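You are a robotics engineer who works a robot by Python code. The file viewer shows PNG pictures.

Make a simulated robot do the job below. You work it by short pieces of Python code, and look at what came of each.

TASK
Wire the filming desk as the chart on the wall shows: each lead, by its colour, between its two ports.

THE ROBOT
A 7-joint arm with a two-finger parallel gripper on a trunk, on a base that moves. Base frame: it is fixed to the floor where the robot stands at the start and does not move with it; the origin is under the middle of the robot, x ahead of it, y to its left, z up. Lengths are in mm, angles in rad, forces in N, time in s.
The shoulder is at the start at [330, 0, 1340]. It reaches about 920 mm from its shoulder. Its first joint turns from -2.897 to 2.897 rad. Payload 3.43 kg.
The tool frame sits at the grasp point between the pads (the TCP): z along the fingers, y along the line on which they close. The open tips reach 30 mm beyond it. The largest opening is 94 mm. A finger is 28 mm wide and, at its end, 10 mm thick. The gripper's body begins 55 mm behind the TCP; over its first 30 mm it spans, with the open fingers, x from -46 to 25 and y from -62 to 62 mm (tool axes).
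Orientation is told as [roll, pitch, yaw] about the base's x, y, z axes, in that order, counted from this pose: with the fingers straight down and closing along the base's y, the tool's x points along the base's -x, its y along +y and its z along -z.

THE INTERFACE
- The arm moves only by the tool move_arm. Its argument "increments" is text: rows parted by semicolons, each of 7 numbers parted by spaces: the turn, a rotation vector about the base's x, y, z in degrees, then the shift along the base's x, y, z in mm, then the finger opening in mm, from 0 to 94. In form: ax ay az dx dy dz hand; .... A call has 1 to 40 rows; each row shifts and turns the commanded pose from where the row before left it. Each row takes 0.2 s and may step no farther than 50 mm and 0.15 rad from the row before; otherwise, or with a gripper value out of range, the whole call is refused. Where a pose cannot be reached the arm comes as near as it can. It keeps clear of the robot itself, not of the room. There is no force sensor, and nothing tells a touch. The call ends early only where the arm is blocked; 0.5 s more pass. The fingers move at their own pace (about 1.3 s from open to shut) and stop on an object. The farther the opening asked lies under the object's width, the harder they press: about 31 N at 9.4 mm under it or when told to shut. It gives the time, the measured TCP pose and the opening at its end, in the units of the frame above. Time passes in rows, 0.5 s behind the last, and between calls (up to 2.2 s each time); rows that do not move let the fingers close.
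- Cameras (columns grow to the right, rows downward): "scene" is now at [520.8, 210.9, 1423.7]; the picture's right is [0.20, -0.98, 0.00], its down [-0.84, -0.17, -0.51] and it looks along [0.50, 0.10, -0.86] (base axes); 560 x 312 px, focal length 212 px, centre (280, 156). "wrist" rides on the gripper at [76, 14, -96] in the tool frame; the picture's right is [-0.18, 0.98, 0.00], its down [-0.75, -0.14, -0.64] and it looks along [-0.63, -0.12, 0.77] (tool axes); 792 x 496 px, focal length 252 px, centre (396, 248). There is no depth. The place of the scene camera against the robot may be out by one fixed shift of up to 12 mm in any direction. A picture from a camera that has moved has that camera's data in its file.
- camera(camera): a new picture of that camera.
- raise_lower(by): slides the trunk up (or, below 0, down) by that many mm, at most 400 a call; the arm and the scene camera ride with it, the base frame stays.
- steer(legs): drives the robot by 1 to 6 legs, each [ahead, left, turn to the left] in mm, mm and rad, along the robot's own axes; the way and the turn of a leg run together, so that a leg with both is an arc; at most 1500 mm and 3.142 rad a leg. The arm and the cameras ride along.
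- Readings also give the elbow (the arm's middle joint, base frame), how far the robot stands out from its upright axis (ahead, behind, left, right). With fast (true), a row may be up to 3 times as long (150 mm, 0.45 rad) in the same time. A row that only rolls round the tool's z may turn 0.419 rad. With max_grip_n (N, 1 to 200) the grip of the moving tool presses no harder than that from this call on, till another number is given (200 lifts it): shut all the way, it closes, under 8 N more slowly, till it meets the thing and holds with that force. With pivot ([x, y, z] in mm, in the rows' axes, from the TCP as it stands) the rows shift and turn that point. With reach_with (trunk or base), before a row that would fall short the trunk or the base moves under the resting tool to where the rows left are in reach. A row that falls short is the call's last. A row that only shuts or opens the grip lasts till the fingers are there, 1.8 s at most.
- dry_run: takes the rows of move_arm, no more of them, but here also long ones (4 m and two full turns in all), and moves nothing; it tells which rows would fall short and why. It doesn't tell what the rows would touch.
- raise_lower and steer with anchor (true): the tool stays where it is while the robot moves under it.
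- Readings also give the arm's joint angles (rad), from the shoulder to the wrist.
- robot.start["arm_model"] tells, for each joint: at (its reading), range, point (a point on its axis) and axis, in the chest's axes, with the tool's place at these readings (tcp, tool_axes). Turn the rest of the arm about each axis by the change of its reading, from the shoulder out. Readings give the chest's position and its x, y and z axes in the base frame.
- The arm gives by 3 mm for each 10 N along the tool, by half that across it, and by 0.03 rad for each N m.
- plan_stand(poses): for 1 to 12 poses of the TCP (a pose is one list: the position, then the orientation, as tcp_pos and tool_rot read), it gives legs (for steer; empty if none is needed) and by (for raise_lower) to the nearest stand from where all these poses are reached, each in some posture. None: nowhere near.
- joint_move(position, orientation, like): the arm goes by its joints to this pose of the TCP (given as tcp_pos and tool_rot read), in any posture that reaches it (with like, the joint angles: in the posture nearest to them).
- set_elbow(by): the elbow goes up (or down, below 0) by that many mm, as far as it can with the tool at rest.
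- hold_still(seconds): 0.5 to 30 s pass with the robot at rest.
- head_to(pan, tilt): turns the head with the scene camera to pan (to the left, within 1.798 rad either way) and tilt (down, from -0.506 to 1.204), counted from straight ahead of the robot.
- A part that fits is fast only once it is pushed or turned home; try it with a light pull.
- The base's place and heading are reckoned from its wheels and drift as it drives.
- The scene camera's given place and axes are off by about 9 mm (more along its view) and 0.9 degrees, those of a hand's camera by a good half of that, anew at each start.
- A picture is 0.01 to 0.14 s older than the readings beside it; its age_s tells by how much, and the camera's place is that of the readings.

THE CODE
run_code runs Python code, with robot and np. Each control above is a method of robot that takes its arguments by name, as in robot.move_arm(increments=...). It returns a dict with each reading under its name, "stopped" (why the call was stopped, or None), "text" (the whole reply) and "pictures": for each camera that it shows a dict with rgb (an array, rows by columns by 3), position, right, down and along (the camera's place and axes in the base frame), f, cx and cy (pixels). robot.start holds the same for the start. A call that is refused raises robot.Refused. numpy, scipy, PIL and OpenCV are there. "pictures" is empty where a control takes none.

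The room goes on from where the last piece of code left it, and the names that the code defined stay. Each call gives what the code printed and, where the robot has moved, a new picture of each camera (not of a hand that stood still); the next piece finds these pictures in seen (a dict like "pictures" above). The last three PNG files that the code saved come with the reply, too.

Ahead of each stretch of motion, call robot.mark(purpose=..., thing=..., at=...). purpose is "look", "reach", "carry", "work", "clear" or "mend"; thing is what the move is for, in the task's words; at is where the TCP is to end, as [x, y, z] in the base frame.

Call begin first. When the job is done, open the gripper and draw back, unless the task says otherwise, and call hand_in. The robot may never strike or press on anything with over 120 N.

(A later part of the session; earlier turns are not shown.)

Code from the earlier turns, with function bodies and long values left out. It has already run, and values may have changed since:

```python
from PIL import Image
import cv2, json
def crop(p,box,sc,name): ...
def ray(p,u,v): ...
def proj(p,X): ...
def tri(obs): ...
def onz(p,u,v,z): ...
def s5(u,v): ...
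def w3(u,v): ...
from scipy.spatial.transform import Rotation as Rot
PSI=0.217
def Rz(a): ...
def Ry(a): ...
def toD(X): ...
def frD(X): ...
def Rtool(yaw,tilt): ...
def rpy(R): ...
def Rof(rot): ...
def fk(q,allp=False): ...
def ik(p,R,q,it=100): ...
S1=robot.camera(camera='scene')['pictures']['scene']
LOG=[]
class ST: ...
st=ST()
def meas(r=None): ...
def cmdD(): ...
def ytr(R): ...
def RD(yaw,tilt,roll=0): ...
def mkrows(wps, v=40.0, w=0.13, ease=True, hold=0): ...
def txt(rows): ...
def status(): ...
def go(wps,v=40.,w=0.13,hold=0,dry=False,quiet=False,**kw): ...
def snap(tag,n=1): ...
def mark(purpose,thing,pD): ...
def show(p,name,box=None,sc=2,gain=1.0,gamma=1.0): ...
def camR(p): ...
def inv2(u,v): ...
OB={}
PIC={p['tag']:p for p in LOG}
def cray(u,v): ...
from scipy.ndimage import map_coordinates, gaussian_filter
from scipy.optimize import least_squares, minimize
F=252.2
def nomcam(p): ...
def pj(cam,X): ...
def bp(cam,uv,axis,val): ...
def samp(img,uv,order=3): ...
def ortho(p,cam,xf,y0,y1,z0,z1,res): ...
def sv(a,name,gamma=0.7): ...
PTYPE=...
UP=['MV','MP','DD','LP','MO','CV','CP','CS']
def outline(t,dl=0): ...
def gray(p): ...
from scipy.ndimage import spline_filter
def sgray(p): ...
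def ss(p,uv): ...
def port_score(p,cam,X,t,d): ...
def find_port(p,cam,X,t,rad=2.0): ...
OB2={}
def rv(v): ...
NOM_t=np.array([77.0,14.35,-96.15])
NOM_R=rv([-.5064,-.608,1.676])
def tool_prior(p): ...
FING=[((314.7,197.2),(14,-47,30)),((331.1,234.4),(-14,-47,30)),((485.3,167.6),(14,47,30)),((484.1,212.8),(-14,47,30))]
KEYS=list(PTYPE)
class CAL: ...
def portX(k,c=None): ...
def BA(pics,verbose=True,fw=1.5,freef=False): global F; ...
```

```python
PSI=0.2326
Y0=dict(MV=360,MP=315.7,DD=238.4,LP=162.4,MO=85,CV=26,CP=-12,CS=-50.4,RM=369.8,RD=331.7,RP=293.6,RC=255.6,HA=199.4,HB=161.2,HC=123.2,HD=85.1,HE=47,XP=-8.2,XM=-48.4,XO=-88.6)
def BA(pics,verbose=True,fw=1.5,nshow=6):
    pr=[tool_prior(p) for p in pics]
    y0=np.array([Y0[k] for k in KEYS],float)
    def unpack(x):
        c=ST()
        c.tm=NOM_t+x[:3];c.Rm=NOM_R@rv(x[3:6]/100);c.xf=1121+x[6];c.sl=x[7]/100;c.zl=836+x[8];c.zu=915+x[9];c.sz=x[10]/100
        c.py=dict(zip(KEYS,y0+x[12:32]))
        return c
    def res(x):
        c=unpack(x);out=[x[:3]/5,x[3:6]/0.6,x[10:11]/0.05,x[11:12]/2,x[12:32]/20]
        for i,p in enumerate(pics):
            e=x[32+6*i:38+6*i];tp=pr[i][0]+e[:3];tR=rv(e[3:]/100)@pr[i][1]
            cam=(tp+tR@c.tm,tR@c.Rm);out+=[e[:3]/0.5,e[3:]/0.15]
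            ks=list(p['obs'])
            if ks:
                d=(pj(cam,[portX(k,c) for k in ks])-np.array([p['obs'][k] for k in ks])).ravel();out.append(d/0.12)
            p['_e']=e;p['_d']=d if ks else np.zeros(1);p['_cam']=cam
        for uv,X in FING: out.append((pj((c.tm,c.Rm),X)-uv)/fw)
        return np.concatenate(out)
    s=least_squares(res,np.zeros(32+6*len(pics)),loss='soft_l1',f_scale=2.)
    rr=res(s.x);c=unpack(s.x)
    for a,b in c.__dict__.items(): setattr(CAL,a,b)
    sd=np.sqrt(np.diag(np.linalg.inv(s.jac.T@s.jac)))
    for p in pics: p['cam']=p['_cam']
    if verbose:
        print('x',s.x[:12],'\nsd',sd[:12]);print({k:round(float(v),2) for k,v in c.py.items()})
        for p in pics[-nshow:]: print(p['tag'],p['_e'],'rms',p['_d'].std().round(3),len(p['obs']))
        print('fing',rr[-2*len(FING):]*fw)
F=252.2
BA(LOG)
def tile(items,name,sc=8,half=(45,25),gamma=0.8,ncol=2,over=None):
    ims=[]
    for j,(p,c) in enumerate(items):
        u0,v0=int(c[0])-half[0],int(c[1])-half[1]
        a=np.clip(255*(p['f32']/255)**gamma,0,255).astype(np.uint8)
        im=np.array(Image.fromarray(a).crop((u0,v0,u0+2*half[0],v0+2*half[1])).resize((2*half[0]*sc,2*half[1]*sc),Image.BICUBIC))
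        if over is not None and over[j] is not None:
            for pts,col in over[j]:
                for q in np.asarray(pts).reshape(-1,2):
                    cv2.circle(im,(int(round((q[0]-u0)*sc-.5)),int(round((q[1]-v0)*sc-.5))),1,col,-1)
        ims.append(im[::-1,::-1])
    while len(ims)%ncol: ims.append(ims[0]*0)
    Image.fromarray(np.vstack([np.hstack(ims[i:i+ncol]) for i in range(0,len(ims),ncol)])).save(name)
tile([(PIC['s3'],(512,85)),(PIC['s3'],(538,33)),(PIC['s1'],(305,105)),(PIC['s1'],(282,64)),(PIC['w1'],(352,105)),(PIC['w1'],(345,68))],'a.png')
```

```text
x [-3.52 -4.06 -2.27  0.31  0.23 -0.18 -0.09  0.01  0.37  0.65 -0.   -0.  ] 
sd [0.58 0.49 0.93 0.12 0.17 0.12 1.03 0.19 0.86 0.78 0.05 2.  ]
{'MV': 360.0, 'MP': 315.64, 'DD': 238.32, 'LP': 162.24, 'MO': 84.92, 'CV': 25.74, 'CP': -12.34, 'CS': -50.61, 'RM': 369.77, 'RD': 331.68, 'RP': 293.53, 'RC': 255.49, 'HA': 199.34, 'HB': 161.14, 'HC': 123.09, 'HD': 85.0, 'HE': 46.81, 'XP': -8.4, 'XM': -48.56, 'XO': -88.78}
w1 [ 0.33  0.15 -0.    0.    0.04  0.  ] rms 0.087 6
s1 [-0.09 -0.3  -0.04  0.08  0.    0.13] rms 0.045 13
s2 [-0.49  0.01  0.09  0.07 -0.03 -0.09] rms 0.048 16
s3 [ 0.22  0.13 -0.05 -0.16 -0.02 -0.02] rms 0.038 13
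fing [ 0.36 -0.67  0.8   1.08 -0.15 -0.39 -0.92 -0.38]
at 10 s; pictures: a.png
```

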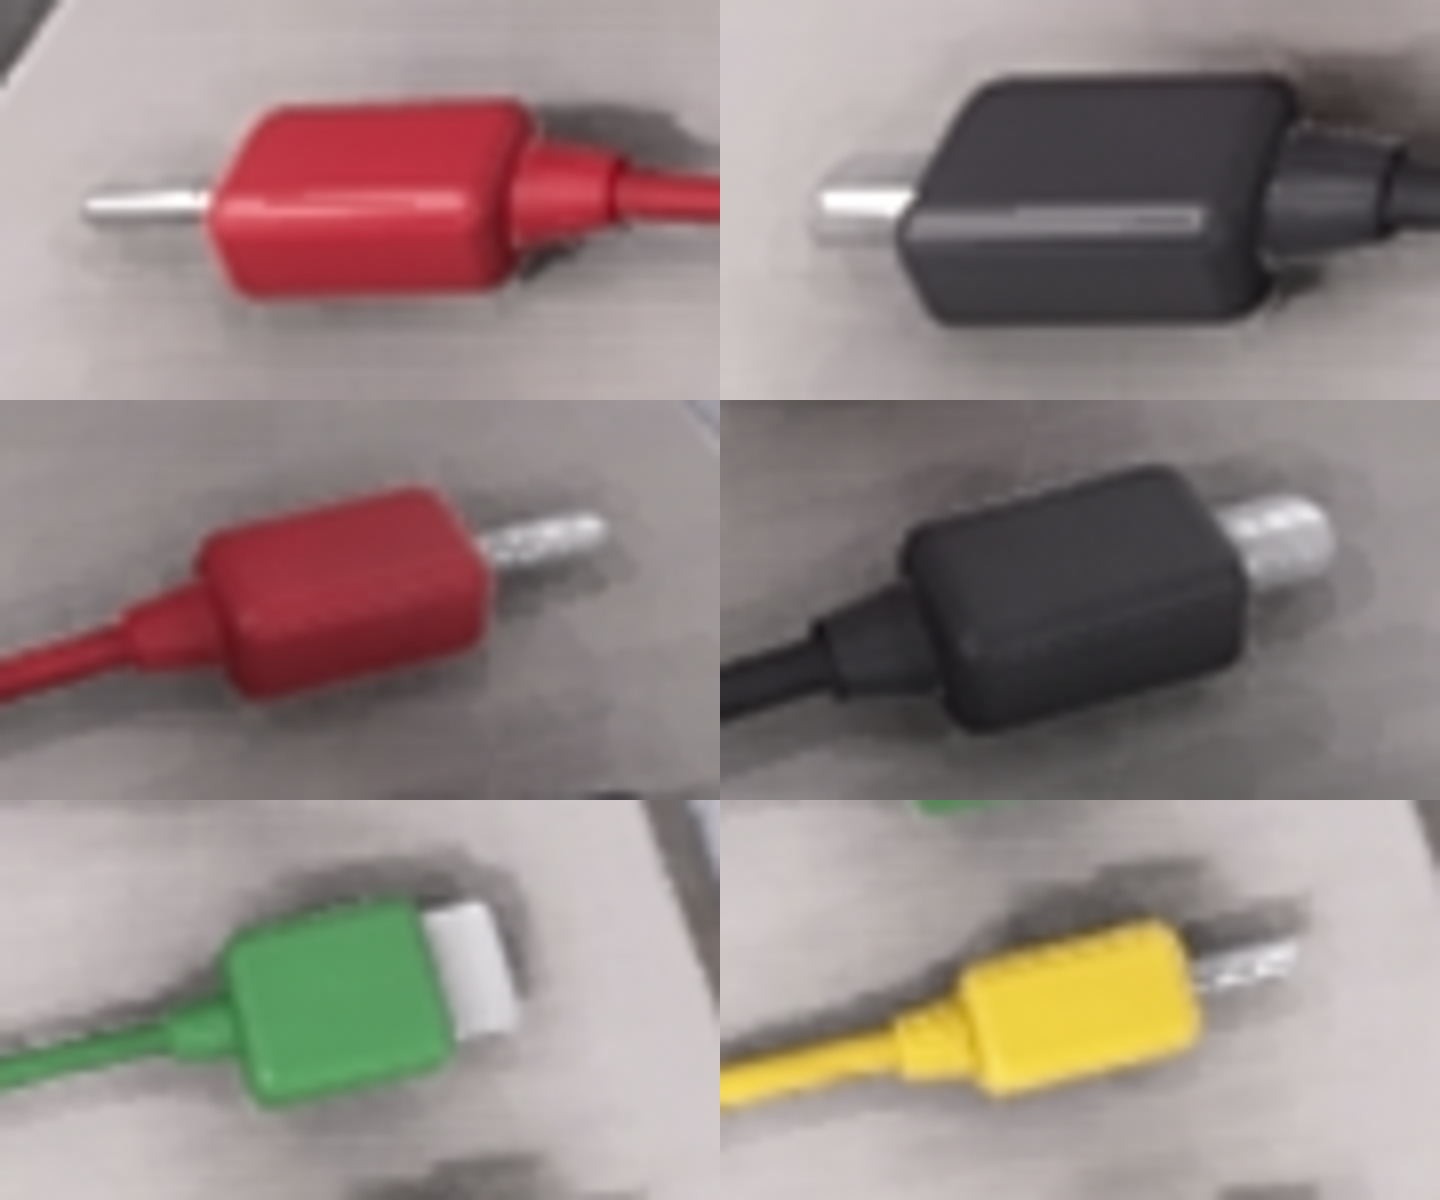

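```python
from scipy.spatial import ConvexHull
def fib(n):
    i=np.arange(n)+.5;z=1-2*i/n;a=i*np.pi*(3-5**.5);r=np.sqrt(1-z*z);return np.c_[r*np.cos(a),r*np.sin(a),z]
_M=fib(1500);_S=np.sign(_M)
def surf(dm,S,M): return S*(np.array(dm[:3])/2-dm[3])+dm[3]*M
def toW(pose,X): return pose[0]+X@pose[1].T
def contour(cam,pose,dm,step=1.0):
    uv=pj(cam,toW(pose,surf(dm,_S,_M)));h=ConvexHull(uv).vertices
    a=uv[h];b=np.roll(a,-1,0);l=np.linalg.norm(b-a,axis=1);c=np.r_[0,np.cumsum(l)]
    s=np.arange(0,c[-1],step);i=np.searchsorted(c,s,side='right')-1;t=((s-c[i])/l[i])[:,None];j=(i+1)%len(h)
    S=_S[h[i]]*(1-t)+_S[h[j]]*t;M=_M[h[i]]*(1-t)+_M[h[j]]*t
    q=pj(cam,toW(pose,surf(dm,S,M)));tg=np.roll(q,-1,0)-np.roll(q,1,0);n=np.c_[tg[:,1],-tg[:,0]];n/=np.linalg.norm(n,axis=1)[:,None]
    if ((q-q.mean(0))*n).sum()<0:n=-n
    return S,M,q,n
def inhull(pts,q,m):
    h=ConvexHull(pts);return (q@h.equations[:,:2].T+h.equations[:,2]).max(1)<m
def cone_pts(dm,L=10,r0=4.2,r1=3):
    a=np.arange(16)*np.pi/8;return np.vstack([np.c_[0*a-dm[0]/2,r0*np.cos(a),r0*np.sin(a)],np.c_[0*a-dm[0]/2-L,r1*np.cos(a),r1*np.sin(a)]])
def rayhit(o,X,lo,hi):
    d=X-o
    with np.errstate(divide='ignore',invalid='ignore'):
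        t0=(lo-o)/d;t1=(hi-o)/d
    tn=np.minimum(t0,t1).max(1);tf=np.maximum(t0,t1).min(1);return (tn<tf)&(tn<0.995)&(tf>0)
def occluded(p,cam,X,m=0.6):
    Xt=((X-cam[0])@cam[1])@CAL.Rm.T+CAL.tm;g=p['grip']/2;o=np.zeros(len(X),bool)
    for s in(1,-1):
        for lo,hi in(([-14-m,g-m,-60],[14+m,g+10+m,30+m]),([-17.5-m,g-m,-60],[17.5+m,g+15+m,20+m]),([-17.5-m,g-m,-60],[17.5+m,g+24+m,-5])):
            lo=np.array(lo,float);hi=np.array(hi,float)
            if s<0: lo[1],hi[1]=-hi[1],-lo[1]
            o|=rayhit(CAL.tm,Xt,lo,hi)
    o|=rayhit(CAL.tm,Xt,np.array([-46,-64,-120.]),np.array([26,64,-54.]))
    return o
def srgb(p):
    if 'srgb' not in p: p['srgb']=[spline_filter(p['f32'][...,k],3,mode='nearest') for k in range(3)]
    return p['srgb']
def sc3(p,uv): return np.stack([map_coordinates(a,[uv[...,1]-.5,uv[...,0]-.5],order=3,mode='nearest',prefilter=False) for a in srgb(p)],-1)
def edges(p,q,n,rad):
    t=np.arange(-rad-.5,rad+.51,0.1);pr=sc3(p,q[:,None]+t[None,:,None]*n[:,None])
    g=np.linalg.norm(pr[:,10:]-pr[:,:-10],axis=2);tt=t[5:-5]
    i=(g*np.exp(-0.5*(tt/(rad*1.0))**2)).argmax(1)
    # climb to the true local maximum
    for _ in range(15):
        ii=np.clip(i,1,len(tt)-2);ar=np.arange(len(i));i=ii+np.where(g[ar,ii+1]>g[ar,ii],1,np.where(g[ar,ii-1]>g[ar,ii],-1,0))
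    ok=(i>0)&(i<len(tt)-1);return tt[i],g[np.arange(len(i)),i],ok
def collect(p,cam,pose,dm,rad,gmin=14):
    S,M,q,n=contour(cam,pose,dm)
    ok=~inhull(pj(cam,toW(pose,cone_pts(dm))),q,1.5)&~occluded(p,cam,toW(pose,surf(dm,S,M)))&(q[:,0]>4)&(q[:,0]<788)&(q[:,1]>4)&(q[:,1]<492)
    t,g,o=edges(p,q,n,rad);ok&=o&(g>gmin)
    return S[ok],M[ok],(q+t[:,None]*n)[ok],n[ok],np.minimum(1,g[ok]/50)
def eres(cam,pose,dm,C):
    S,M,e,n,w=C;return ((pj(cam,toW(pose,surf(dm,S,M)))-e)*n).sum(1)*w
COL=dict(red='a',yellow='a',black='b',purple='b',pink='b',brown='b',teal='u',orange='u',green='h',blue='h')
DM=dict(a=[22,12,10,2],b=[22,14,11,2],u=[22,18,10,2],h=[22,22,11,2])
PL={}
def deskpose(x,y,yaw,zd,dm): return np.array([x,y,zd+dm[2]/2]),Rz(np.radians(yaw))
def fit_desk(views,types,zd0,fitdm=True,fitz=True,its=(4,3,2,1.5,1.5)):
    # views: {plug: [pics]}
    names=list(views);x=np.r_[zd0,np.concatenate([DM[t] for t in types]) if types else [],np.concatenate([PL[k] for k in names])].astype(float);x0=x.copy()
    nt=1+4*len(types)
    def un(x):
        dm=dict(DM);dm.update({t:x[1+4*i:5+4*i] for i,t in enumerate(types)})
        return x[0],dm,{k:x[nt+3*i:nt+3*i+3] for i,k in enumerate(names)}
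    for rad in its:
        zd,dm,pl=un(x);CC=[]
        for k in names:
            d=dm[COL[k[:-1]]]
            for p in views[k]: CC.append((k,p,collect(p,p['cam'],deskpose(*pl[k],zd,d),d,rad)))
        def res(x):
            zd,dm,pl=un(x)
            return np.concatenate([eres(p['cam'],deskpose(*pl[k],zd,dm[COL[k[:-1]]]),dm[COL[k[:-1]]],C)/0.3 for k,p,C in CC]+[(x[:1]-x0[:1])/(5 if fitz else 0.01),(x[1:nt]-x0[1:nt])/(2 if fitdm else 0.01),(x[nt:]-x0[nt:])/10])
        s=least_squares(res,x,loss='soft_l1');x=s.x
    zd,dm,pl=un(x);PL.update(pl);DM.update({t:dm[t].copy() for t in types})
    for k,p,C in CC: print(k,p['tag'],pl[k],len(C[0]),eres(p['cam'],deskpose(*pl[k],zd,dm[COL[k[:-1]]]),dm[COL[k[:-1]]],C).std().round(2))
    print('zd',zd,{t:dm[t] for t in types})
    return zd,CC
def showfit(CC,zd,name,**kw):
    it=[];ov=[]
    for k,p,C in CC:
        d=DM[COL[k[:-1]]];po=deskpose(*PL[k],zd,d);it.append((p,pj(p['cam'],po[0])));ov.append([(contour(p['cam'],po,d,0.5)[2],(0,255,255)),(C[2],(255,255,0))])
    tile(it,name,over=ov,**kw)
w1,s1,s2,s3=[PIC[t] for t in('w1','s1','s2','s3')]
def w1c(x,y): return (792-x/3,350-y/3)
for k,(p,uv) in dict(redL=(s3,(511,85)),blackL=(s3,(536,33)),redR=(s1,(307,106)),blackR=(s1,(283,64)),tealR=(w1,w1c(1229,416)),orangeR=(w1,w1c(1245,480)),purpleR=(w1,w1c(1264,555)),pinkR=(w1,w1c(1263,628)),greenR=(w1,w1c(1311,735)),yellowR=(w1,w1c(1340,850)),brownR=(w1,w1c(1374,985)),tealL=(w1,w1c(52,608))).items():
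    X=bp(p['cam'],uv,2,809);PL[k]=np.array([X[0],X[1],90 if k[-1]=='L' else -90]);print(k,X)
ZD,CC=fit_desk(dict(redL=[s3,w1],blackL=[s3,w1],redR=[s1,s2,w1],blackR=[s1,s2,w1],yellowR=[w1],pinkR=[w1],purpleR=[w1]),['a','b'],803.5)
showfit(CC,ZD,'a.png',sc=5,ncol=3)
```

```text
redL [1056.28  358.18  809.  ]
blackL [1026.13  358.2   809.  ]
redR [1056.19  -77.86  809.  ]
blackR [1025.77  -77.43  809.  ]
tealR [996.16 -78.24 809.  ]
orangeR [965.82 -78.07 809.  ]
purpleR [934.51 -77.99 809.  ]
pinkR [908.96 -71.14 809.  ]
greenR [873.59 -78.28 809.  ]
yellowR [842.63 -78.12 809.  ]
brownR [812.   -77.96 809.  ]
tealL [995.95 356.27 809.  ]
redL s3 [1060.02  359.75   90.03] 98 0.16
redL w1 [1060.02  359.75   90.03] 63 0.15
blackL s3 [1028.88  359.81   89.78] 122 0.11
blackL w1 [1028.88  359.81   89.78] 69 0.21
redR s1 [1059.85  -79.32  -89.77] 87 0.14
redR s2 [1059.85  -79.32  -89.77] 85 0.12
redR w1 [1059.85  -79.32  -89.77] 41 0.3
blackR s1 [1028.73  -79.4   -89.86] 105 0.19
blackR s2 [1028.73  -79.4   -89.86] 103 0.13
blackR w1 [1028.73  -79.4   -89.86] 44 0.43
yellowR w1 [843.1  -79.14 -89.44] 69 0.15
pinkR w1 [911.42 -72.77 -97.59] 43 0.56
purpleR w1 [936.11 -78.86 -90.46] 53 0.26
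zd 798.5290627430596 {'a': array([25.6 , 11.9 , 11.65,  3.2 ]), 'b': array([25.63, 11.72, 11.62,  3.  ])}
at 10 s; pictures: a.png
```

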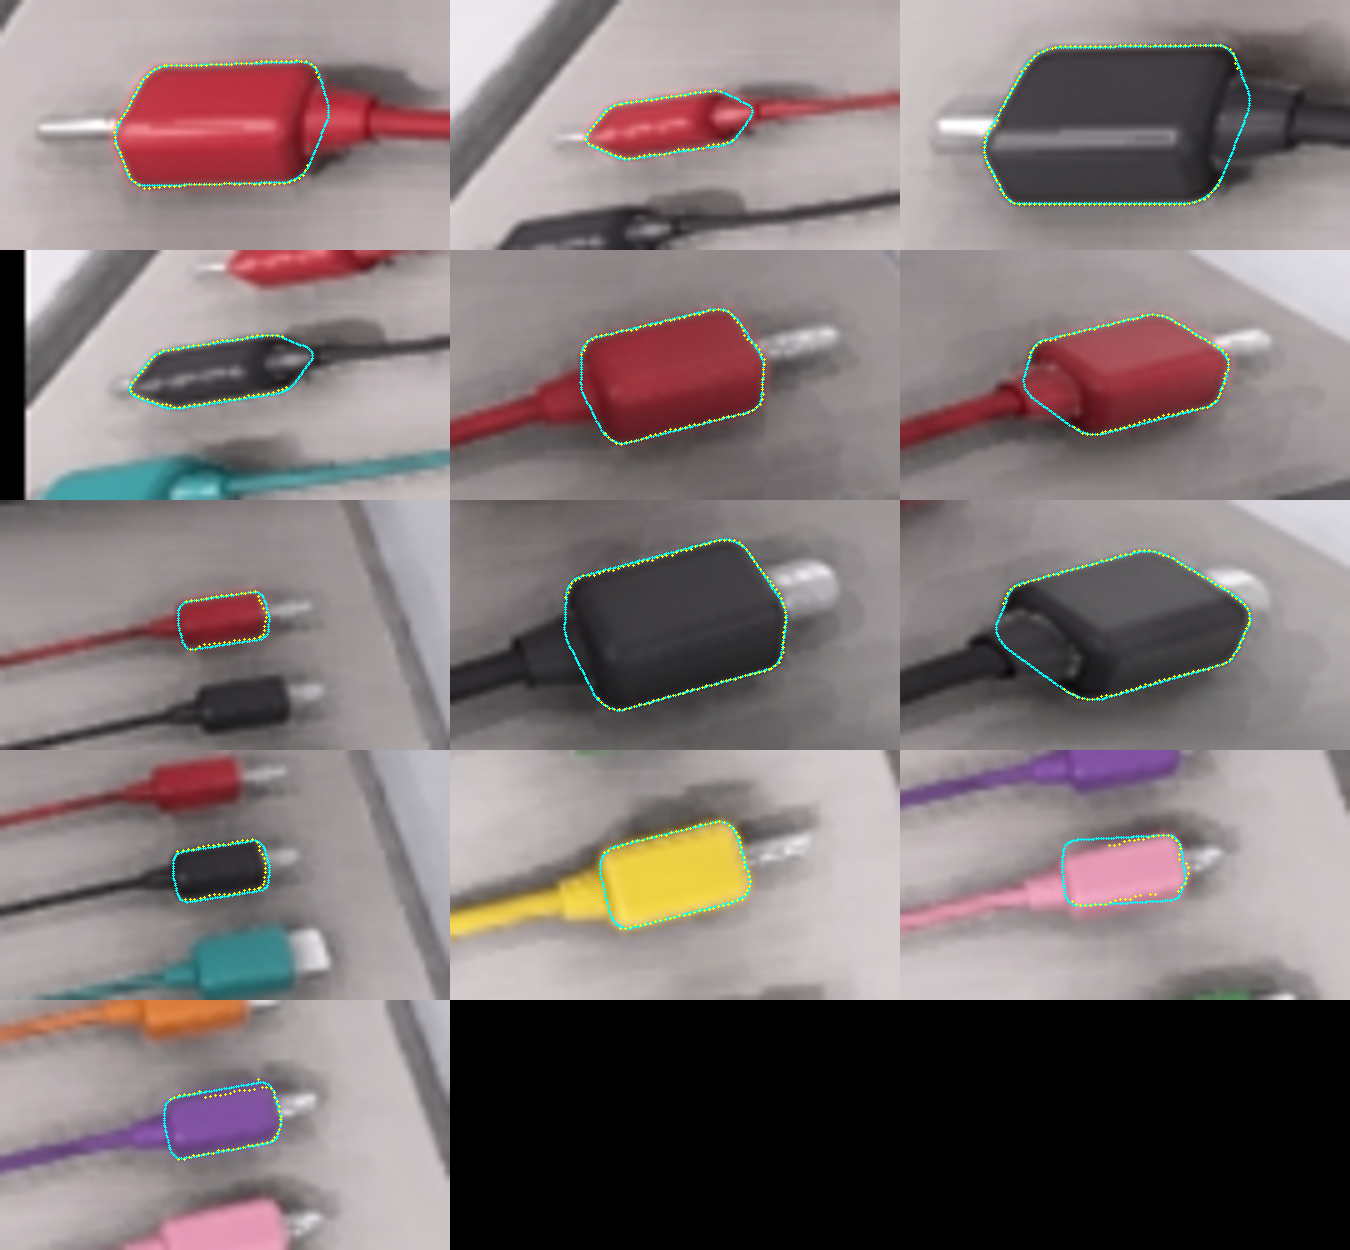

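```python
ps=[robot.camera(camera='scene')['pictures']['scene'] for i in range(4)]
S3=dict(ps[0]);S3['rgb']=np.mean([p['rgb'] for p in ps],0).astype(np.uint8)
def armpts(r):
    T,pts,axs=fk(np.array(r['joint angles']),True);C=np.array(r['chest axes']).T;c=np.array(r['chest position'])
    return c+pts@C.T,axs@C.T,c+C@T[:3,3]
pts,axs,tc=armpts(st.r);print([toD(a) for a in pts],toD(axs[5]),toD(tc))
sc=10;box=(220,80,370,215)
im=np.array(Image.fromarray(S3['rgb']).crop(box).resize((1500,1350),Image.BICUBIC))
def dot(X,c,r=5):
    q=(proj(S3,X)-box[:2])*sc;cv2.circle(im,(int(q[0]),int(q[1])),r,c,-1)
for k in range(-100,101,20): dot(pts[5]+axs[5]*k,(255,0,0) if k>0 else (0,0,255),8 if k==0 else 4)
for k in range(-60,240,20): dot(pts[5]+axs[6]*k,(0,255,0),4)
for k in range(0,300,20): dot(pts[5]-axs[4]*k,(255,255,0),4)
Image.fromarray(im).save('a.png')
camT=(CAL.tm,CAL.Rm)
for uv in[(193,377),(635,343),(581,267),(231,306),(628,277),(604,253)]:
    print(uv,bp(camT,uv,0,25.),bp(camT,uv,2,-55.))
# device tops
def sD(p,u,v,x): 
    o,d=ray(p,u,v);o=toD(o);d=toD(d);return o+d*(x-o[0])/d[0]
for n,(u,v,x) in dict(mon=(150+640/5,20+425/5,1125),lamp=(150+975/5,20+455/5,1125),mic=(150+1140/5,20+385/5,1145),cam=(150+1240/5,20+490/5,1125)).items(): print(n,sD(S1,u,v,x))
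```

```text
[array([ 529.27,  124.9 , 1439.7 ]), array([ 529.25,  124.89, 1339.7 ]), array([ 565.15,  220.13, 1294.68]), array([ 682.38,  426.72, 1183.08]), array([ 788.1 ,  409.95, 1150.97]), array([ 952.66,  255.97, 1092.3 ]), array([ 986.85,  262.48, 1031.57])] [-0.48 -0.8  -0.36] [1052.75  275.14  914.43]
(193, 377) [ 25.   -44.16 -73.74] [-11.82 -85.51 -55.  ]
(635, 343) [ 25.    44.48 -74.89] [-16.    73.38 -55.  ]
(581, 267) [ 25.    45.63 -55.8 ] [ 24.09  46.29 -55.  ]
(231, 306) [ 25.   -45.64 -54.32] [ 25.74 -44.78 -55.  ]
(628, 277) [ 25.    52.85 -60.29] [ 18.28  58.75 -55.  ]
(604, 253) [ 25.    52.72 -52.27] [ 27.87  50.21 -55.  ]
mon [1125.    346.9  1042.82]
lamp [1125.    173.89 1029.72]
mic [1145.     97.95 1061.7 ]
cam [1125.     30.13 1010.82]
at 10 s; pictures: a.png
```

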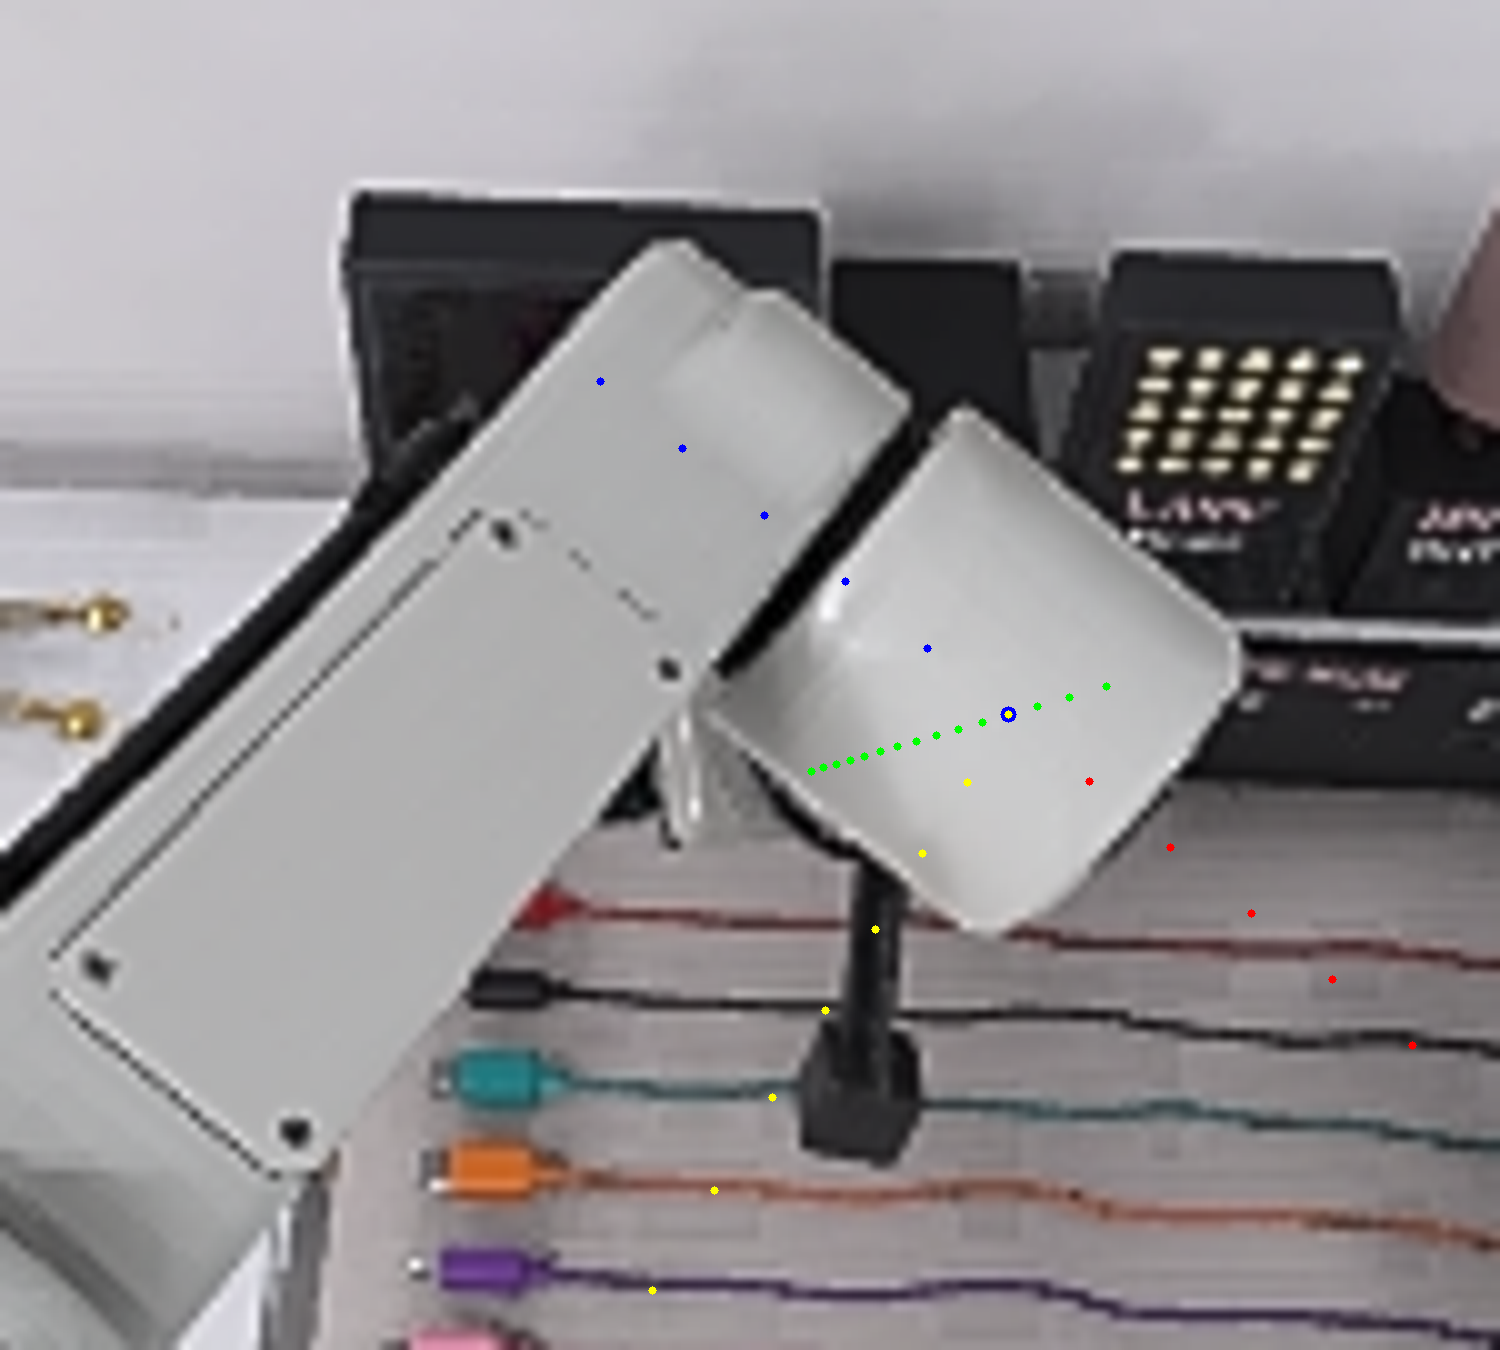

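```python
def armcloud(q,ch):
    T,pts,axs=fk(np.array(q),True);C=Rz(-PSI)@np.array(st.r['chest axes']).T
    pts=ch+pts@C.T;axs=axs@C.T;W=pts[5];a=axs[5];f=axs[4];b=np.cross(a,f)
    an=np.arange(16)*np.pi/8;cir=np.cos(an)[:,None]*f+np.sin(an)[:,None]*b
    P=[W+a*k+45*cir for k in(34,0,-45)]+[W+a*k+42*cir-f*m for k in(-48,-105) for m in(0,50,100,150)]
    tR=C@T[:3,:3];cir2=np.cos(an)[:,None]*tR[:,0]+np.sin(an)[:,None]*tR[:,1]
    P+=[W+tR[:,2]*k+48*cir2 for k in(40,70,100)]
    return np.vstack(P),W
def clear(q,ch=None):
    ch=toD(st.r['chest position']) if ch is None else ch
    P,W=armcloud(q,ch);d=np.hypot(np.maximum(1120-P[:,0],0),np.maximum(P[:,2]-1055,0));i=d.argmin()
    return round(d[i],1),P[i].round(),W.round(),P[:,2].min().round()
def ikD(p,R,q=None):
    C=Rz(-PSI)@np.array(st.r['chest axes']).T;ch=toD(st.r['chest position'])
    return ik(C.T@(np.asarray(p,float)-ch),C.T@R,np.array(st.r['joint angles']) if q is None else q)
for tilt in(25,32):
  for x in(1060,1029,998):
    for y,yaw in((350,90),(-70,-90)):
      for roll in(0,8):
        R=RD(yaw,tilt,roll*np.sign(yaw)*(-1));q,e,el=ikD([x,y,832],R)
        print(tilt,x,y,roll,R[:,2],q,clear(q))
go([([1040,330,880],(90,28,0),26)],dry=True)
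```

```text
25 1060 350 0 [ 0.    0.42 -0.91] [-0.88  0.91  1.32  1.02 -0.45 -1.48 -1.74] (np.float64(0.5), array([1119.,  352., 1055.]), array([1060.,  263., 1018.]), np.float64(907.0))
25 1060 350 8 [ 0.13  0.42 -0.9 ] [-0.96  0.75  1.17  1.2  -0.23 -1.46 -1.7 ] (np.float64(25.6), array([1094.,  306.,  933.]), array([1034.,  263., 1016.]), np.float64(905.0))
25 1060 -70 0 [ 0.   -0.42 -0.91] [-0.42  0.82  1.29  0.95 -1.22 -1.14  1.19] (np.float64(0.0), array([1135.,   84.,  967.]), array([1060.,   17., 1018.]), np.float64(907.0))
25 1060 -70 8 [ 0.13 -0.42 -0.9 ] [-0.5   0.78  1.33  1.09 -1.1  -1.06  1.15] (np.float64(0.6), array([1119.,   86.,  990.]), array([1034.,   17., 1016.]), np.float64(905.0))
25 1029 350 0 [ 0.    0.42 -0.91] [-1.    0.88  1.4   1.18 -0.44 -1.53 -1.78] (np.float64(28.3), array([1092.,  349., 1056.]), array([1029.,  263., 1018.]), np.float64(907.0))
25 1029 350 8 [ 0.13  0.42 -0.9 ] [-1.08  0.68  1.22  1.35 -0.19 -1.51 -1.68] (np.float64(56.6), array([1063.,  306.,  933.]), array([1003.,  263., 1016.]), np.float64(905.0))
25 1029 -70 0 [ 0.   -0.42 -0.91] [-0.52  0.78  1.37  1.11 -1.17 -1.16  1.1 ] (np.float64(5.9), array([1114.,   84.,  986.]), array([1029.,   17., 1018.]), np.float64(907.0))
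25 1029 -70 8 [ 0.13 -0.42 -0.9 ] [-0.59  0.74  1.39  1.23 -1.04 -1.08  1.08] (np.float64(26.4), array([1094.,   81.,  994.]), array([1003.,   17., 1016.]), np.float64(905.0))
25 998 350 0 [ 0.    0.42 -0.91] [-1.11  0.85  1.47  1.32 -0.43 -1.58 -1.8 ] (np.float64(57.2), array([1063.,  347., 1057.]), array([ 998.,  263., 1018.]), np.float64(907.0))
25 998 350 8 [ 0.13  0.42 -0.9 ] [-1.21  0.61  1.26  1.48 -0.14 -1.56 -1.64] (np.float64(87.6), array([1032.,  306.,  933.]), array([ 972.,  263., 1016.]), np.float64(905.0))
25 998 -70 0 [ 0.   -0.42 -0.91] [-0.61  0.74  1.44  1.25 -1.12 -1.18  1.03] (np.float64(31.7), array([1088.,   78.,  989.]), array([ 998.,   17., 1018.]), np.float64(907.0))
25 998 -70 8 [ 0.13 -0.42 -0.9 ] [-0.69  0.69  1.46  1.36 -0.98 -1.11  1.01] (np.float64(53.5), array([1067.,   76.,  998.]), array([ 972.,   17., 1016.]), np.float64(905.0))
32 1060 350 0 [ 0.    0.53 -0.85] [-0.84  0.86  1.27  1.05 -0.27 -1.54 -1.77] (np.float64(0.0), array([1122.,  323., 1055.]), array([1060.,  241., 1006.]), np.float64(896.0))
32 1060 350 8 [ 0.12  0.53 -0.84] [-0.9   0.67  1.05  1.23  0.   -1.51 -1.68] (np.float64(24.8), array([1095.,  294.,  927.]), array([1036.,  241., 1004.]), np.float64(894.0))
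32 1060 -70 0 [ 0.   -0.53 -0.85] [-0.44  0.77  1.24  0.93 -1.3  -1.12  1.31] (np.float64(0.0), array([1123.,  107.,  942.]), array([1060.,   39., 1006.]), np.float64(896.0))
32 1060 -70 8 [ 0.12 -0.53 -0.84] [-0.52  0.72  1.28  1.05 -1.21 -1.02  1.31] (np.float64(9.9), array([1110.,  112.,  961.]), array([1036.,   39., 1004.]), np.float64(894.0))
32 1029 350 0 [ 0.    0.53 -0.85] [-0.96  0.82  1.34  1.21 -0.24 -1.6  -1.78] (np.float64(28.6), array([1091.,  321., 1057.]), array([1029.,  241., 1006.]), np.float64(896.0))
32 1029 350 8 [ 0.12  0.53 -0.84] [-1.01  0.56  1.05  1.39  0.08 -1.56 -1.61] (np.float64(55.8), array([1064.,  294.,  927.]), array([1005.,  241., 1004.]), np.float64(894.0))
32 1029 -70 0 [ 0.   -0.53 -0.85] [-0.55  0.72  1.32  1.09 -1.25 -1.13  1.23] (np.float64(16.1), array([1104.,  109.,  959.]), array([1029.,   39., 1006.]), np.float64(896.0))
32 1029 -70 8 [ 0.12 -0.53 -0.84] [-0.63  0.68  1.36  1.2  -1.14 -1.04  1.23] (np.float64(34.8), array([1085.,  108.,  965.]), array([1005.,   39., 1004.]), np.float64(894.0))
32 998 350 0 [ 0.    0.53 -0.85] [-1.09  0.76  1.39  1.36 -0.2  -1.66 -1.77] (np.float64(60.7), array([1059.,  320., 1059.]), array([ 998.,  241., 1006.]), np.float64(896.0))
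32 998 350 8 [ 0.12  0.53 -0.84] [-1.11  0.44  1.04  1.53  0.17 -1.58 -1.51] (np.float64(86.8), array([1033.,  294.,  927.]), array([ 974.,  241., 1004.]), np.float64(894.0))
32 998 -70 0 [ 0.   -0.53 -0.85] [-0.66  0.68  1.4   1.23 -1.19 -1.14  1.16] (np.float64(41.5), array([1079.,  105.,  963.]), array([ 998.,   39., 1006.]), np.float64(896.0))
32 998 -70 8 [ 0.12 -0.53 -0.84] [-0.74  0.63  1.43  1.33 -1.08 -1.07  1.17] (np.float64(61.2), array([1059.,  104.,  969.]), array([ 974.,   39., 1004.]), np.float64(894.0))
12 every row is in reach
at 10 s; pictures: scene, wrist
```

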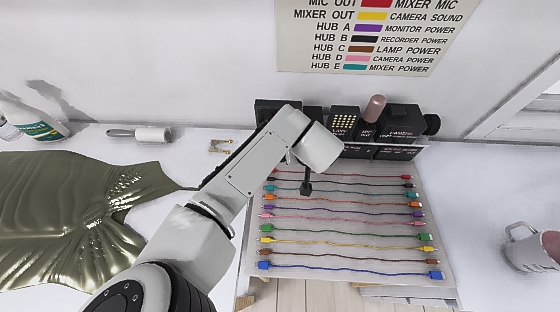

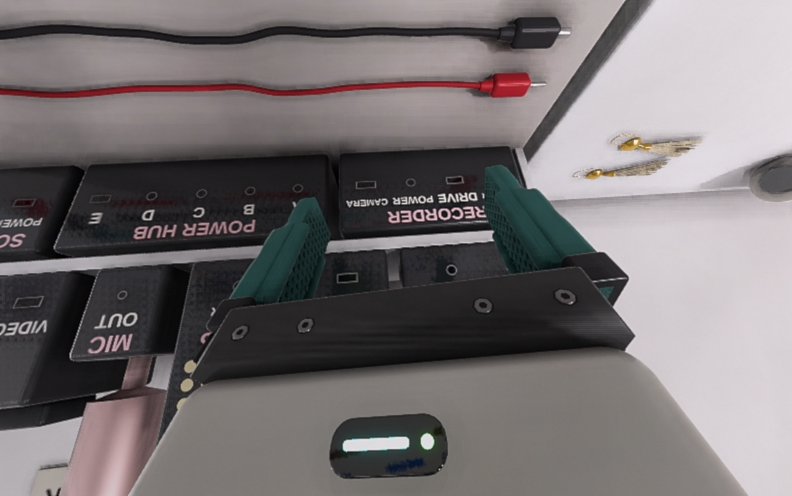

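```python
def swivel(p,R,q,ds):
    C=Rz(-PSI)@np.array(st.r['chest axes']).T;ch=toD(st.r['chest position']);p=C.T@(np.asarray(p,float)-ch);R=C.T@R;q=q.copy();out=[]
    for d in ds:
        for k in range(30):
            T,pts,axs=fk(q,True)
            e=np.r_[(p-T[:3,3])/300,Rot.from_matrix(R@T[:3,:3].T).as_rotvec(),d-q[2]]
            J=np.vstack([np.cross(axs,T[:3,3]-pts).T/300,axs.T,np.eye(7)[2]])
            q=q+np.linalg.solve(J.T@J+1e-5*np.eye(7),J.T@e)*0.7
        out.append((q.copy(),ch+C@pts[3]))
    return out
for x,y,yaw,tilt,roll in[(1060,-70,-90,30,0),(1060,-70,-90,30,7),(1060,-70,-84,30,7),(1060,350,90,28,6)]:
    R=RD(yaw,tilt,-roll*np.sign(yaw));q,e,el=ikD([x,y,832],R);print(x,y,yaw,tilt,roll)
    for q,el in swivel([x,y,832],R,q,[1.8,1.5,1.2,0.9,0.6,0.3,0,-0.4]): print('   ',q,el.round(),clear(q)[:2])
```

```text
1060 -70 -90 30 0
    [-0.45  1.03  1.8   0.93 -1.8  -0.85  1.26] [ 828.  227. 1142.] (np.float64(0.0), array([1122.,   97.,  940.]))
    [-0.46  0.89  1.5   0.93 -1.49 -1.    1.25] [ 806.  219. 1108.] (np.float64(0.0), array([1126.,   98.,  946.]))
    [-0.43  0.76  1.2   0.94 -1.23 -1.15  1.28] [ 786.  203. 1080.] (np.float64(0.0), array([1127.,  102.,  950.]))
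    [-0.35  0.65  0.9   0.96 -1.01 -1.27  1.33] [ 768.  181. 1059.] (np.float64(0.0), array([1124.,  106.,  952.]))
    [-0.24  0.57  0.6   0.98 -0.83 -1.36  1.4 ] [ 754.  158. 1044.] (np.float64(1.2), array([1119.,  120.,  968.]))
    [-0.1   0.52  0.3   1.01 -0.67 -1.44  1.46] [ 744.  134. 1035.] (np.float64(7.5), array([1113.,  116.,  955.]))
    [ 0.07  0.49  0.    1.04 -0.52 -1.5   1.53] [ 736.  111. 1030.] (np.float64(12.0), array([1108.,   13.,  975.]))
    [ 0.3   0.49 -0.4   1.07 -0.34 -1.56  1.64] [ 729.   79. 1028.] (np.float64(12.0), array([1108.,   13.,  975.]))
1060 -70 -90 30 7
    [-0.51  1.02  1.8   1.04 -1.65 -0.75  1.21] [ 819.  243. 1137.] (np.float64(0.7), array([1119.,  104.,  975.]))
    [-0.53  0.85  1.5   1.04 -1.36 -0.93  1.22] [ 791.  233. 1097.] (np.float64(2.0), array([1118.,  101.,  966.]))
    [-0.49  0.7   1.2   1.06 -1.12 -1.09  1.28] [ 766.  212. 1065.] (np.float64(6.3), array([1114.,  107.,  969.]))
    [-0.41  0.58  0.9   1.08 -0.93 -1.21  1.35] [ 747.  186. 1043.] (np.float64(13.0), array([1107.,  114.,  971.]))
    [-0.28  0.5   0.6   1.1  -0.77 -1.3   1.43] [ 732.  160. 1029.] (np.float64(20.1), array([1100.,  112.,  956.]))
    [-0.11  0.45  0.3   1.12 -0.64 -1.37  1.5 ] [ 722.  135. 1020.] (np.float64(23.5), array([1097.,  -17.,  928.]))
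    [ 0.07  0.42  0.    1.14 -0.52 -1.42  1.57] [ 714.  112. 1016.] (np.float64(23.5), array([1097.,  -17.,  928.]))
    [ 0.32  0.42 -0.4   1.17 -0.37 -1.48  1.67] [ 707.   80. 1015.] (np.float64(23.5), array([1097.,  -17.,  928.]))
1060 -70 -84 30 7
    [-0.53  1.01  1.8   1.08 -1.56 -0.71  1.04] [ 816.  249. 1136.] (np.float64(5.4), array([1115.,   97.,  982.]))
    [-0.55  0.84  1.5   1.09 -1.28 -0.9   1.07] [ 785.  238. 1093.] (np.float64(8.1), array([1112.,   96.,  973.]))
    [-0.52  0.68  1.2   1.11 -1.05 -1.06  1.15] [ 758.  215. 1059.] (np.float64(13.9), array([1106.,  104.,  975.]))
    [-0.43  0.55  0.9   1.13 -0.87 -1.19  1.24] [ 737.  187. 1036.] (np.float64(21.7), array([1098.,  112.,  975.]))
    [-0.29  0.47  0.6   1.16 -0.72 -1.27  1.32] [ 722.  160. 1022.] (np.float64(28.8), array([1091.,  110.,  960.]))
    [-0.12  0.41  0.3   1.18 -0.61 -1.34  1.39] [ 711.  135. 1014.] (np.float64(29.2), array([1091.,  -14.,  928.]))
    [ 0.07  0.39  0.    1.19 -0.5  -1.39  1.47] [ 704.  111. 1011.] (np.float64(29.2), array([1091.,  -14.,  928.]))
    [ 0.34  0.39 -0.4   1.22 -0.37 -1.44  1.56] [ 697.   81. 1010.] (np.float64(29.2), array([1091.,  -14.,  928.]))
1060 350 90 28 6
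    [-0.87  1.14  1.8   1.06 -0.76 -1.27 -2.07] [ 772.  357. 1178.] (np.float64(0.0), array([1124.,  324., 1044.]))
    [-0.93  0.96  1.5   1.11 -0.48 -1.41 -1.91] [ 743.  347. 1129.] (np.float64(8.4), array([1112.,  332., 1053.]))
    [-0.93  0.78  1.2   1.17 -0.22 -1.49 -1.74] [ 720.  320. 1086.] (np.float64(21.9), array([1098.,  301.,  929.]))
    [-0.86  0.63  0.9   1.22  0.   -1.52 -1.57] [ 708.  285. 1054.] (np.float64(21.9), array([1098.,  301.,  929.]))
    [-0.73  0.53  0.6   1.26  0.18 -1.52 -1.43] [ 703.  250. 1035.] (np.float64(21.9), array([1098.,  301.,  929.]))
    [-0.55  0.46  0.3   1.29  0.31 -1.5  -1.32] [ 704.  219. 1024.] (np.float64(21.9), array([1098.,  301.,  929.]))
    [-0.36  0.43  0.    1.31  0.42 -1.47 -1.22] [ 707.  191. 1019.] (np.float64(21.9), array([1098.,  301.,  929.]))
    [-0.09  0.43 -0.4   1.34  0.55 -1.42 -1.11] [ 714.  156. 1017.] (np.float64(21.9), array([1098.,  301.,  929.]))
at 10 s; pictures: none, as the robot has not moved
```

```python
DM['a']=np.array([25.6,11.75,11.65,3.1]);DM['b']=DM['a'].copy()
def grasp_tcp(k,tilt,roll,opening,back=1.0,clr=1.0,zd=None,side=0.):
    x,y,yaw=PL[k];dm=DM[COL[k[:-1]]];zd=ZD if zd is None else zd
    R=RD(yaw,tilt,roll);A=Rz(np.radians(yaw))
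    low=min((R@np.array([14,s*(opening/2+6),30]))[2] for s in(1,-1))
    z=zd+clr-low
    fx=(A.T@R@np.array([-14,0,30]))[0]
    ax=dm[0]/2+0.2-back-fx
    # the plug's axis has to lie in the fingers' middle plane
    c=np.array([x,y,zd+dm[2]/2]);p=c+A[:,0]*ax;p[2]=z
    s=((c-p)@R[:,1])/(A[:,1]@R[:,1])
    return p+A[:,1]*(s+side),(yaw,tilt,roll)
g,a=grasp_tcp('redL',30,-6,21);print(g,a,RD(*a)[:,2])
mark('reach','red lead, left plug',g)
r=robot.set_elbow(by=-140);st.r=r;status();print(r['elbow'])
pre=g+np.array([-3,-6,26])
for p_,a_ in[([1035,300,895],(45,30,-3)),(pre,a)]:
    q,e,el=ikD(p_,RD(*a_));print(clear(swivel(p_,RD(*a_),q,[r['joint angles'][2]])[0][0]))
go([([1035,310,893],(55,30,-4),45),(pre,a,21)],hold=2)
print(clear(st.r['joint angles']))
p=snap('redL_pre',6);show(p,'a.png',(0,0,792,400),2,gamma=0.8)
```

```text
[1056.9   344.63  834.05] (np.float64(90.0328612369665), 30, -6) [ 0.09  0.5  -0.86]
t 11.6 tcpD [1052.9   274.39  914.9 ] [11.02 29.74 -0.2 ] err [ 0.51  0.77 -3.1 ] [-0.08 -0.26 -0.2 ] grip 94.1 stop None q [-1.278, 0.644, 1.278, 1.667, -0.482, -1.328, -0.311]
[536.7, 471.7, 1049.4]
(np.float64(81.4), array([1039.,  264., 1005.]), array([ 956.,  234., 1072.]), np.float64(962.0))
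(np.float64(27.8), array([1092.,  286.,  956.]), array([1035.,  236., 1037.]), np.float64(927.0))
t 15.1 tcpD [1052.54  339.22  858.8 ] [89.91 30.19 -5.75] err [-1.37  0.59 -1.25] [-0.13  0.19  0.25] grip 20.5 stop None q [-0.86, 0.592, 0.873, 1.351, 0.08, -1.63, -1.536]
(np.float64(28.5), array([1091.,  287.,  955.]), array([1035.,  237., 1036.]), np.float64(926.0))
at 15 s; pictures: scene, wrist, a.png
```

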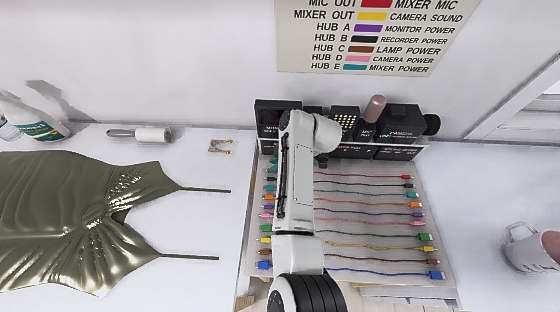

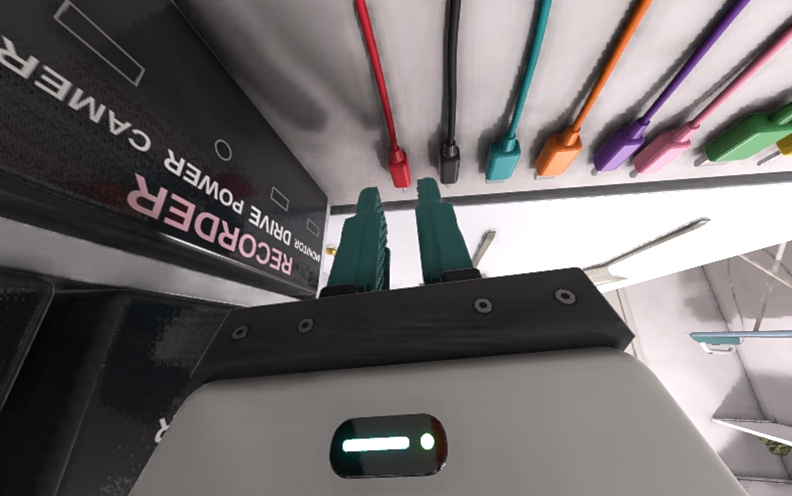

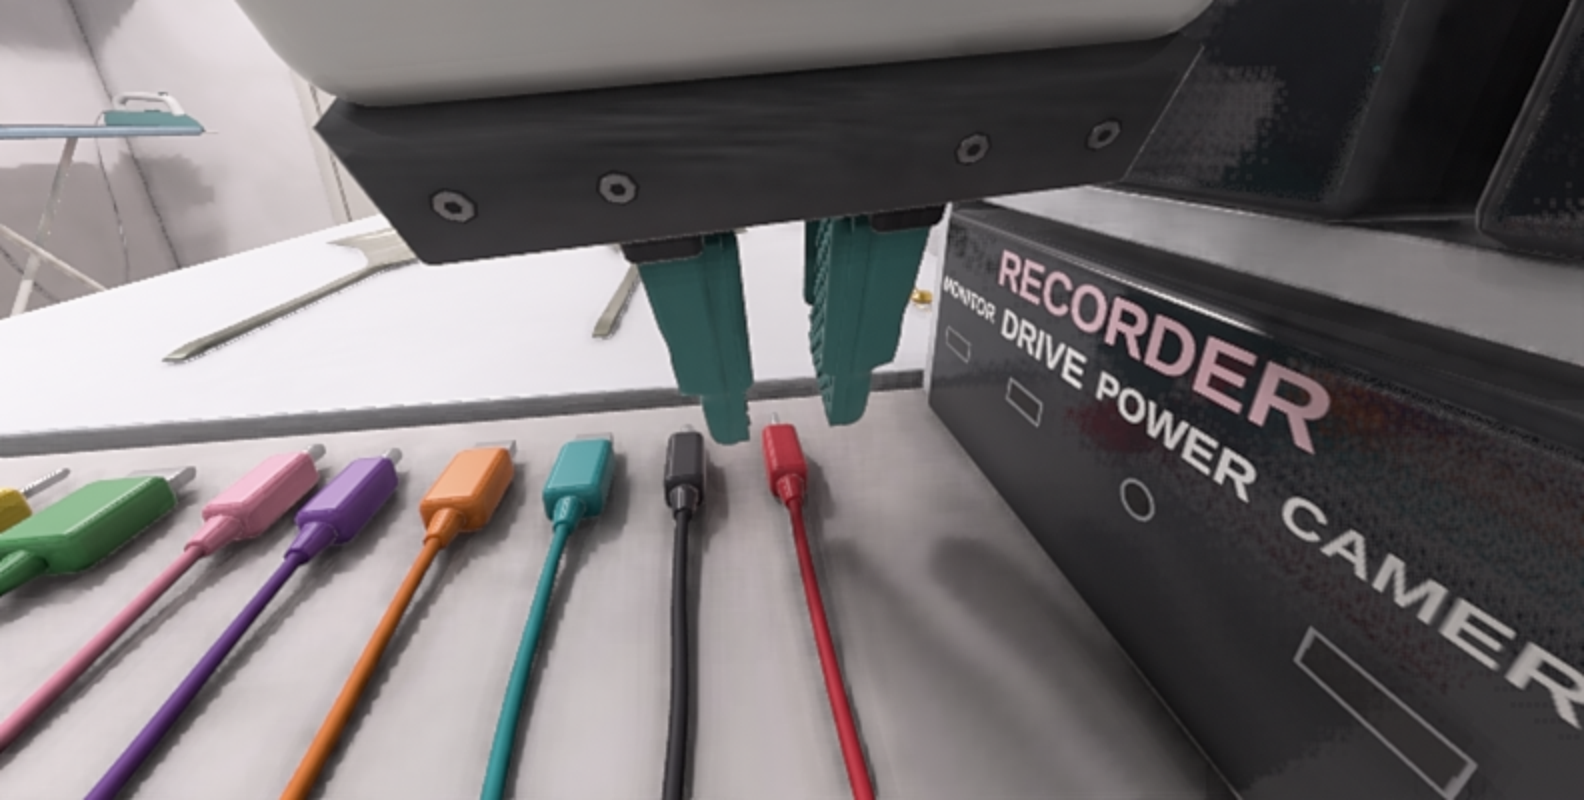

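```python
def cam_from_reading(p):
    tp,tR=tool_prior(p);return (tp+tR@CAL.tm,tR@CAL.Rm)
def tool_of(cam):
    R=cam[1]@CAL.Rm.T;return cam[0]-R@CAL.tm,R
def visible_ports(p,cam,keys=None):
    out=[]
    for k in (keys or KEYS):
        X=portX(k);o=outline(PTYPE[k],1.5);P=X+np.c_[np.zeros(len(o)),o]
        if ((P-cam[0])@cam[1])[:,2].min()<15: continue
        uv=pj(cam,P)
        if uv[:,0].min()<2 or uv[:,0].max()>790 or uv[:,1].min()<2 or uv[:,1].max()>494: continue
        if occluded(p,cam,P,1.0).any(): continue
        out.append(k)
    return out
def detect_ports(p,cam,rad=2.5,keys=None,verbose=True,smin=0.7):
    obs={}
    for k in visible_ports(p,cam,keys):
        uv,s,fr=find_port(p,cam,portX(k),PTYPE[k],rad)
        ok=s>smin and fr>0.9
        if verbose: print(k,(uv-pj(cam,portX(k))).round(1),round(s,1),round(fr,2),'' if ok else 'X',end=' | ')
        if ok: obs[k]=uv
    if verbose: print()
    p['obs']=obs
pp=LOG[-1];pp['cam']=cam_from_reading(pp);detect_ports(pp,pp['cam'],3)
XS=dict(red=1060,black=1029,teal=998,orange=967,purple=936,pink=905,green=874,yellow=843,brown=812,blue=781)
for c,x in XS.items():
    if c not in('red','black'):
        PL[c+'L']=np.array([x,359.8,90.]);PL[c+'R']=np.array([x,-79.2,-90.])
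DM['u']=np.array([25.6,17.7,11.6,3.]);DM['h']=np.array([25.6,21.7,11.6,3.])
def overlay(p,names,name,box=(0,0,792,400),sc=2,cam=None,gamma=0.8):
    cam=cam or p['cam']
    im=np.array(Image.fromarray(np.clip(255*(p['f32']/255)**gamma,0,255).astype(np.uint8)).crop(box).resize(((box[2]-box[0])*sc,(box[3]-box[1])*sc),Image.BICUBIC))
    for k in names:
        d=DM[COL[k[:-1]]];po=deskpose(*PL[k],ZD,d)
        if ((po[0]-cam[0])@cam[1])[2]<30: continue
        for q in contour(cam,po,d,1.5)[2]: cv2.circle(im,tuple(int(a) for a in (q-box[:2])*sc),1,(0,255,255),-1)
    Image.fromarray(im[::-1,::-1]).save(name)
overlay(pp,[c+'L' for c in XS],'a.png',(330,90,792,260),3)
overlay(w1,[c+'R' for c in XS],'b.png',(280,0,440,270),4)
```

```text
RD [ 3.7 -2. ] 1.7 0.61 X | RP [-3.8  3.6] 0.6 0.52 X |
at 15 s; pictures: a.png, b.png
```

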